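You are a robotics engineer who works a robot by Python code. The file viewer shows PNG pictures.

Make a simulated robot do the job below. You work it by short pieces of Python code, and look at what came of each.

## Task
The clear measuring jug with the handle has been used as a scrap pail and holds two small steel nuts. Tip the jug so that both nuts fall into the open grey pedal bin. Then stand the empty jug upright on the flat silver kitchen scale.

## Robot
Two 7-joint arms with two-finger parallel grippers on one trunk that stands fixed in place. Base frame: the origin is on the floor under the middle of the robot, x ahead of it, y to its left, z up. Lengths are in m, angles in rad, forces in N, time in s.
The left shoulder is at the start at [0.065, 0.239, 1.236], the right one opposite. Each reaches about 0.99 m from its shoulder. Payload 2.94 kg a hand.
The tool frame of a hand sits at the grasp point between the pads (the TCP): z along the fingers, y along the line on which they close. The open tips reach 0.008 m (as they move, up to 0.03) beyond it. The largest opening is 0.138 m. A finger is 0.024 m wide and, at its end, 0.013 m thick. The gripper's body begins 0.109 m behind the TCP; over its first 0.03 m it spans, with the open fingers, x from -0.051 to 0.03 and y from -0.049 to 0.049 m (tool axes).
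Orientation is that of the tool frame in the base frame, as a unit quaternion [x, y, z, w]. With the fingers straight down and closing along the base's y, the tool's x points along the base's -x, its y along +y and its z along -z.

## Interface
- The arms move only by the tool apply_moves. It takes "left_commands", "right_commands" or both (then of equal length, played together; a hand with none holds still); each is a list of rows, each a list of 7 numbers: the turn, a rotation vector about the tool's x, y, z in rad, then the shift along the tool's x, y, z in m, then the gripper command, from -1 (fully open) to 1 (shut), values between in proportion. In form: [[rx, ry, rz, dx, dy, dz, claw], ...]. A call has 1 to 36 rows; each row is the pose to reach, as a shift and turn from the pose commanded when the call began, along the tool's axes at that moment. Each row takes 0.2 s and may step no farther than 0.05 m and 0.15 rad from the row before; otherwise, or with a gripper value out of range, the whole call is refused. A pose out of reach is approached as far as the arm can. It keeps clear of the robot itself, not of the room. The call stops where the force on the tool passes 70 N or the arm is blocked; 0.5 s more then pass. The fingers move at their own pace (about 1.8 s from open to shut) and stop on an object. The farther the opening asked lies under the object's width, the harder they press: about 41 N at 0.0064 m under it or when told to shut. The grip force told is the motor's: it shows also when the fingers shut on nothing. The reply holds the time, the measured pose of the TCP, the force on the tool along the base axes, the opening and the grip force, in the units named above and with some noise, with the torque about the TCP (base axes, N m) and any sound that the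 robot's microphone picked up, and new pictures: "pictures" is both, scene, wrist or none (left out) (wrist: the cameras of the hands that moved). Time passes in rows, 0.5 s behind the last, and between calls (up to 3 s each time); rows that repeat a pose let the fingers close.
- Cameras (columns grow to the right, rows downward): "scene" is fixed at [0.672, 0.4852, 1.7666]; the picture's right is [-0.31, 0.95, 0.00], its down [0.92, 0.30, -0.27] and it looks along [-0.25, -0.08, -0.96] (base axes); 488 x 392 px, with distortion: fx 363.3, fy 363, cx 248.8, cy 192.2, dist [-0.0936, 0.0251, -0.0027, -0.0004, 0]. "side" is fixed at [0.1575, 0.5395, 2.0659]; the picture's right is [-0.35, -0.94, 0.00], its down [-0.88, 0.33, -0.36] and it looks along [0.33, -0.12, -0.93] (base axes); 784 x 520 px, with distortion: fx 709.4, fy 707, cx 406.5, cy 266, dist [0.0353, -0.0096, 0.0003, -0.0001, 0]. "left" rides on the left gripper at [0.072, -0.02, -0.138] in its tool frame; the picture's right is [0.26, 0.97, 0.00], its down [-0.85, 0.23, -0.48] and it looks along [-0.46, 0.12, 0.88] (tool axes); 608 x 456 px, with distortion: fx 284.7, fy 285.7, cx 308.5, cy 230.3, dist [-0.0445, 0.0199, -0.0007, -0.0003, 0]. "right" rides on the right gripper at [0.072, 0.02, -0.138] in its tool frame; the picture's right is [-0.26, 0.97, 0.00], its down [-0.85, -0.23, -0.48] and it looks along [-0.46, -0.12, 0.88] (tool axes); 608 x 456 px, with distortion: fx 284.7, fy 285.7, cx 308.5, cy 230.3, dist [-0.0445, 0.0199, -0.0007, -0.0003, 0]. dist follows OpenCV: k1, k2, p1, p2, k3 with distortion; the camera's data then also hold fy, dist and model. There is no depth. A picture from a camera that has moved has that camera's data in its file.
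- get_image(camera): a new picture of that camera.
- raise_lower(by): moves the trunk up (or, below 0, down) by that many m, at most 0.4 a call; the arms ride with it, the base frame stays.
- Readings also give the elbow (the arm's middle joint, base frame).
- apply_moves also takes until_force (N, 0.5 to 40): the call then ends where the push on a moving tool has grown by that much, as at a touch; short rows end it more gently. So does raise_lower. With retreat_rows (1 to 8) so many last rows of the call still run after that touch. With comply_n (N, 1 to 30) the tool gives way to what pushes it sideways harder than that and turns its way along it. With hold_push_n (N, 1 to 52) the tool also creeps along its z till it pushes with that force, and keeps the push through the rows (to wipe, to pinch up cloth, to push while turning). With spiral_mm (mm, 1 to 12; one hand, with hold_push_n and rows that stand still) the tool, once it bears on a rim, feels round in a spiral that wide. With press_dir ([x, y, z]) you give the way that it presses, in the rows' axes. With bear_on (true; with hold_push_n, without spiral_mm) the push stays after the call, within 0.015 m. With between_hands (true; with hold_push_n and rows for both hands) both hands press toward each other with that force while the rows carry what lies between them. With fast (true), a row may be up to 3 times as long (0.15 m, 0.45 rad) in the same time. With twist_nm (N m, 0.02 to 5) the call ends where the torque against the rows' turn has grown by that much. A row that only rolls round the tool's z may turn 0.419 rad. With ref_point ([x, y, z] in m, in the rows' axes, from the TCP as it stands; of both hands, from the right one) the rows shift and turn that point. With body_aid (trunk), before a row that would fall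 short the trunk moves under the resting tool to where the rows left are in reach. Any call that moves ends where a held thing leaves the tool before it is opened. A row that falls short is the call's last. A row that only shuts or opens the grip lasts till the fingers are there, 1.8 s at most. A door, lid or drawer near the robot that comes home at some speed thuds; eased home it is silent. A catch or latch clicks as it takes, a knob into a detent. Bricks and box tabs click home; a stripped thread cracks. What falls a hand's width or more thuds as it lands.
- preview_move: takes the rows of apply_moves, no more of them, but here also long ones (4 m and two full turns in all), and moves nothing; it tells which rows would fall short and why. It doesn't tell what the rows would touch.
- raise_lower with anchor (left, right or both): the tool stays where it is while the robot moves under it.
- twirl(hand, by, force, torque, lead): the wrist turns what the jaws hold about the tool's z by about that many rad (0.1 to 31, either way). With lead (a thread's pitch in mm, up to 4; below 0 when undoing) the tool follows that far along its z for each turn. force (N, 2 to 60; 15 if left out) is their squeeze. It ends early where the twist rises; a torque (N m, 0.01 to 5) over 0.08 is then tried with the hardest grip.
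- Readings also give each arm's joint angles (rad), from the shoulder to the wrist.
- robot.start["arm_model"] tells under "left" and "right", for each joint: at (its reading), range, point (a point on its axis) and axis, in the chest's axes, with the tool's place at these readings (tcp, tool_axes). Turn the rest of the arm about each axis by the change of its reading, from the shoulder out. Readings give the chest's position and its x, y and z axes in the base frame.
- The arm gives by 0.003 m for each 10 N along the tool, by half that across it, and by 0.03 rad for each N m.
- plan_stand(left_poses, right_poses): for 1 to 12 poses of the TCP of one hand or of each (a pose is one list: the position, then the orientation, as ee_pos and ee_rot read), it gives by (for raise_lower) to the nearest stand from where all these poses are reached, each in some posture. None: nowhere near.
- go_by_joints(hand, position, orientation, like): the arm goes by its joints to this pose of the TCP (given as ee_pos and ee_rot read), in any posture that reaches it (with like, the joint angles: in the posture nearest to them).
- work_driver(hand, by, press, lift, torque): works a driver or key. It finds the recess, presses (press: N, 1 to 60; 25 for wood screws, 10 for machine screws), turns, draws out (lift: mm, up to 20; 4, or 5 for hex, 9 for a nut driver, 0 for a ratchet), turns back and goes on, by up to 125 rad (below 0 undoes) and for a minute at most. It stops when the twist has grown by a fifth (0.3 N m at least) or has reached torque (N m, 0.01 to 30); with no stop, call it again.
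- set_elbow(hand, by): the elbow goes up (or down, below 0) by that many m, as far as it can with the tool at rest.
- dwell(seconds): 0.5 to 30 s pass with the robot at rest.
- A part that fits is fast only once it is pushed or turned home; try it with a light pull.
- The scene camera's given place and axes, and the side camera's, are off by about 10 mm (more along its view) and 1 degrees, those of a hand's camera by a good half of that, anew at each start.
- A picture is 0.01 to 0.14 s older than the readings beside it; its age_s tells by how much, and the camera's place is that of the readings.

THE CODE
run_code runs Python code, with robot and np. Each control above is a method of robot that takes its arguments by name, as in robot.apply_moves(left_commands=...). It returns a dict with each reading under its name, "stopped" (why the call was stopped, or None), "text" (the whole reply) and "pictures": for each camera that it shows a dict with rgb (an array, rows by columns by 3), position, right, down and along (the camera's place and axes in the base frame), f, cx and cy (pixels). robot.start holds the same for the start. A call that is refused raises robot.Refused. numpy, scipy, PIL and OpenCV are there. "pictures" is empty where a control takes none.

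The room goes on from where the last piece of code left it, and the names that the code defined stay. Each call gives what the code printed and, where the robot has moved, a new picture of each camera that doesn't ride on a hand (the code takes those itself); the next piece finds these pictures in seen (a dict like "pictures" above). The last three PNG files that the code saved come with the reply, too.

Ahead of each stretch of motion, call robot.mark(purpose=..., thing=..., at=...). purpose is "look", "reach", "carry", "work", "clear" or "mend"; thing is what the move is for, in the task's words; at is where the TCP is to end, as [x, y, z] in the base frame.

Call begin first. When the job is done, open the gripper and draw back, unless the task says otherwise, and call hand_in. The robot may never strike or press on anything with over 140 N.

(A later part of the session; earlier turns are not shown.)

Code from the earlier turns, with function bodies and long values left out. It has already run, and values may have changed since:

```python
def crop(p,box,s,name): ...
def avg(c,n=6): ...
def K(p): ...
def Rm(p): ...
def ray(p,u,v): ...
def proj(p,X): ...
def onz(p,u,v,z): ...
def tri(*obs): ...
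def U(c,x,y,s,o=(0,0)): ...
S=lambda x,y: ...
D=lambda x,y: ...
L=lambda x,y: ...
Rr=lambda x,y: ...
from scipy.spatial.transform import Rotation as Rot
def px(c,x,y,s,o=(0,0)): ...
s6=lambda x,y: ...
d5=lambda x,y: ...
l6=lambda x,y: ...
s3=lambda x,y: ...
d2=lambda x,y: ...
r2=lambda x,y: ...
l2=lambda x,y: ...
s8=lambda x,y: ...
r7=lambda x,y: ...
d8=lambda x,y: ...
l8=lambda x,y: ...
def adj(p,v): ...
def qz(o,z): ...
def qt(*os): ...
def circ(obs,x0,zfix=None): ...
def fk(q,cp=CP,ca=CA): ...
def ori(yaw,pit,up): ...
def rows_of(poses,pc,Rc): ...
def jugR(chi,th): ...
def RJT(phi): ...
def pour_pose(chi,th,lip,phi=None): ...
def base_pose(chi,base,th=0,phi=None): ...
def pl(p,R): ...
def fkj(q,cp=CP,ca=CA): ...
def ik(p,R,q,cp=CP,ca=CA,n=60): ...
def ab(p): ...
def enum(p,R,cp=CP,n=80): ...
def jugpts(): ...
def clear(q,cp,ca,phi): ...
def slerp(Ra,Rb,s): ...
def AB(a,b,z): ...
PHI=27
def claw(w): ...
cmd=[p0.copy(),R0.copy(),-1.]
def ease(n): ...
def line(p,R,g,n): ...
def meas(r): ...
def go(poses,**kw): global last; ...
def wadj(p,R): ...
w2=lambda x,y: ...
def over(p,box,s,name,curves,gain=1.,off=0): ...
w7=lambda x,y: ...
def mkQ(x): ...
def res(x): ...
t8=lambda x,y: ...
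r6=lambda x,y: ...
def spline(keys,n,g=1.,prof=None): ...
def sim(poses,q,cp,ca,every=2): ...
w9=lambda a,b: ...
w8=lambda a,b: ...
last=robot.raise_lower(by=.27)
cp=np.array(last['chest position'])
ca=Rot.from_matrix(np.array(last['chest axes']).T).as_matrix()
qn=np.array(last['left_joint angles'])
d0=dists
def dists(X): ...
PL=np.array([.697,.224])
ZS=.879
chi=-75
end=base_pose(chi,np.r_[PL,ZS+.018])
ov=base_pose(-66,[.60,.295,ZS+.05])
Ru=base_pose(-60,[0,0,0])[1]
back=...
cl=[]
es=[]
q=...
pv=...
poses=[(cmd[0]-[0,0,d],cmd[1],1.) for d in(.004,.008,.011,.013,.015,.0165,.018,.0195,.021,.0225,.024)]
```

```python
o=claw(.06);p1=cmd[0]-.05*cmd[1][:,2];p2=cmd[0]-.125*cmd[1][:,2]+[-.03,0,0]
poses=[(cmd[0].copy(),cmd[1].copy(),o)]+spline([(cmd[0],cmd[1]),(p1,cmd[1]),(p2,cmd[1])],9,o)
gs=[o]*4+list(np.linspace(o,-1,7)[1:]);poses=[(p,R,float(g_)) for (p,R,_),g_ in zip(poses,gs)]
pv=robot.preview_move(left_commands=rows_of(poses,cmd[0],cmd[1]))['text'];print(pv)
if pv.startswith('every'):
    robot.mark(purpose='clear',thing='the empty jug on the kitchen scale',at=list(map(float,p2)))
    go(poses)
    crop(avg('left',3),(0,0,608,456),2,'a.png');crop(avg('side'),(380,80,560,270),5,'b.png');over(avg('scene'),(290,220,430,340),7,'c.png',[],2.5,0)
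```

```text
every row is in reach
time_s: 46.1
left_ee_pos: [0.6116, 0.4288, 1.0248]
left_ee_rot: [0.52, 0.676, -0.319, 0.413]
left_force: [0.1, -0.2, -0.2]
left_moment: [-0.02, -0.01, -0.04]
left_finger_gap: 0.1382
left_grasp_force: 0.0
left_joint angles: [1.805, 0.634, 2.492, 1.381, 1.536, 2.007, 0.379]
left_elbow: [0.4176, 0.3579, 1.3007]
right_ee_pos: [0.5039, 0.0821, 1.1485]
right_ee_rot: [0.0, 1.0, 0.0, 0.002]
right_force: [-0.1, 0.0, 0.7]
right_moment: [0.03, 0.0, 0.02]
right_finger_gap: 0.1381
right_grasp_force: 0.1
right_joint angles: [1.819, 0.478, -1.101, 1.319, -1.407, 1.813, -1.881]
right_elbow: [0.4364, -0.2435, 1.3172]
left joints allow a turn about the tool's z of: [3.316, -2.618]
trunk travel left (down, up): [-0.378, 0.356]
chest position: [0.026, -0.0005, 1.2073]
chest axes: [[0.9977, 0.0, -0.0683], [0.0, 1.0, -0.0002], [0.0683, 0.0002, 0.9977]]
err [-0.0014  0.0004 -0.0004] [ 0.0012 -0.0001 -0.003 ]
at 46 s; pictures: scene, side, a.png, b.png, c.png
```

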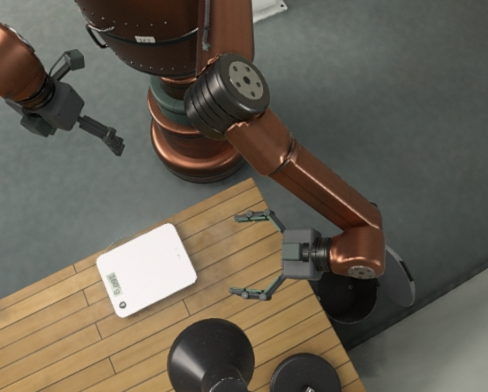

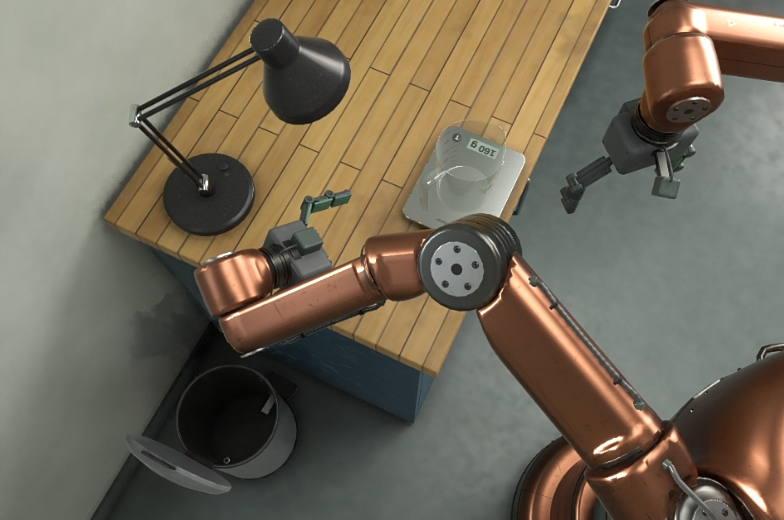

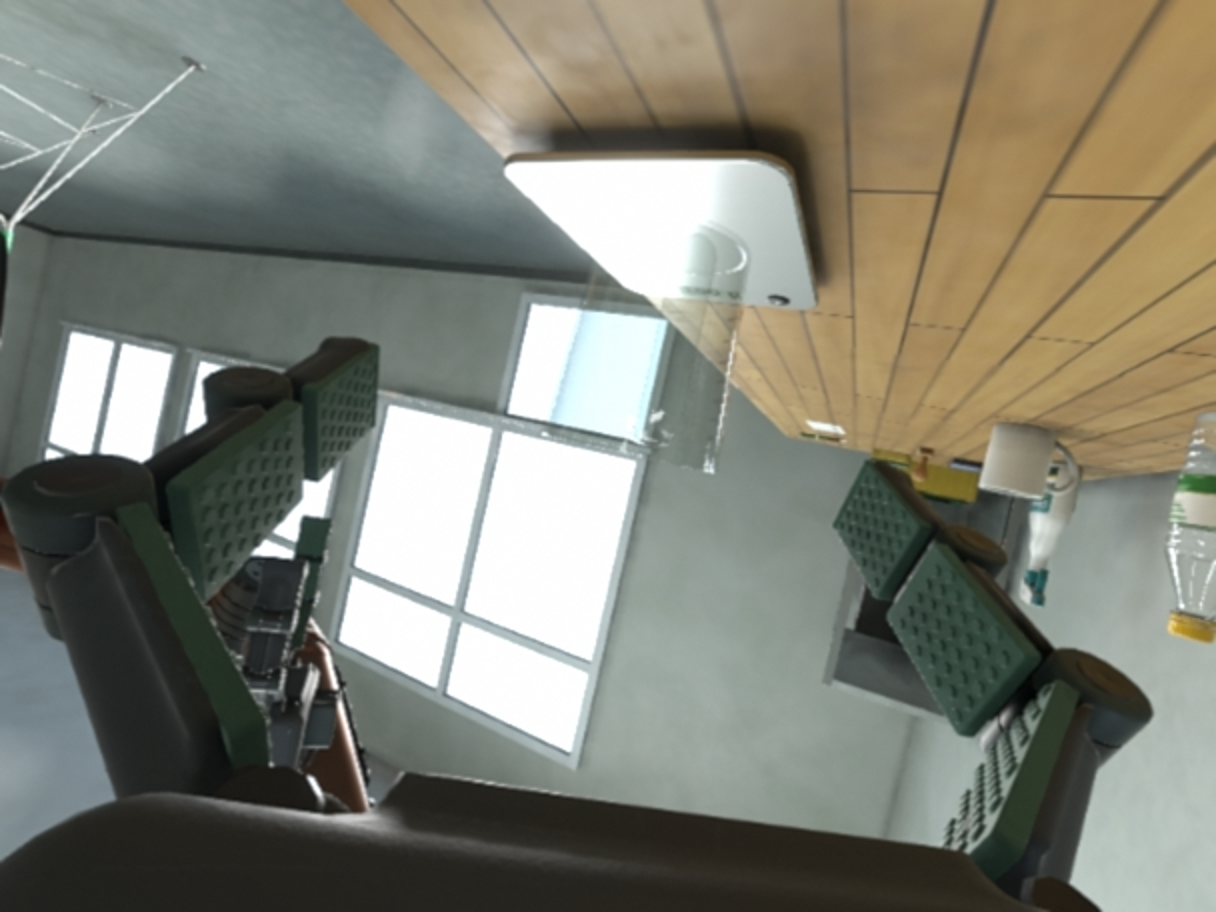

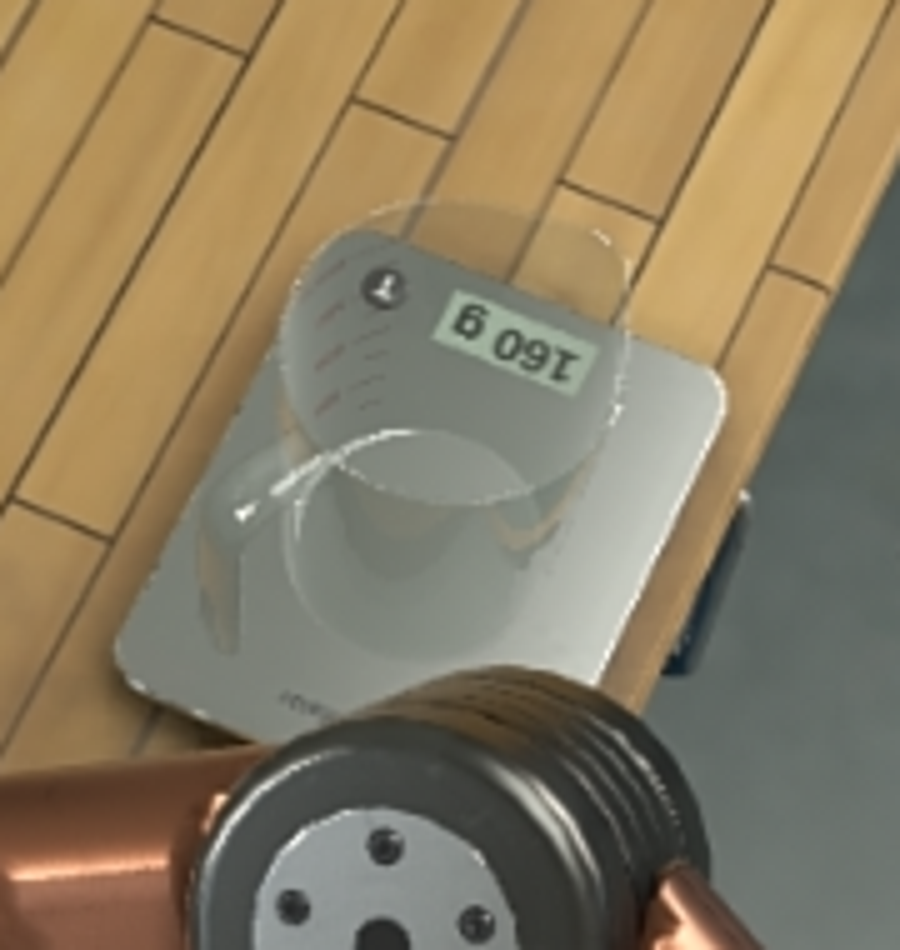

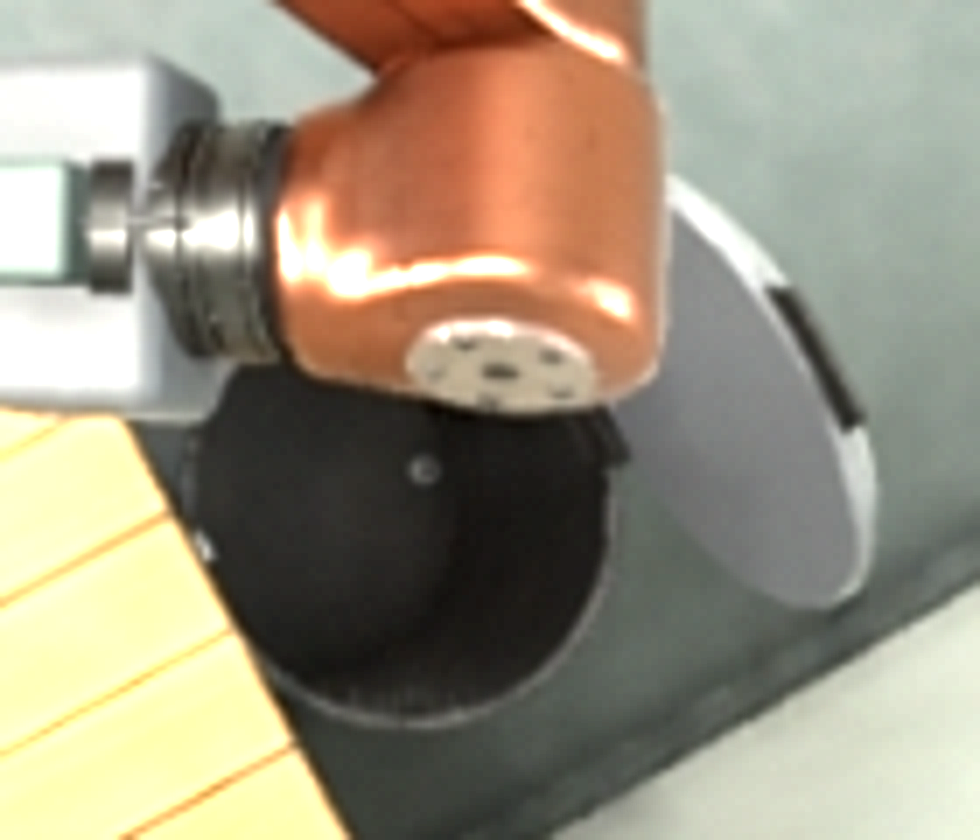

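Request:
hand_in()

```text
Handed in.
```

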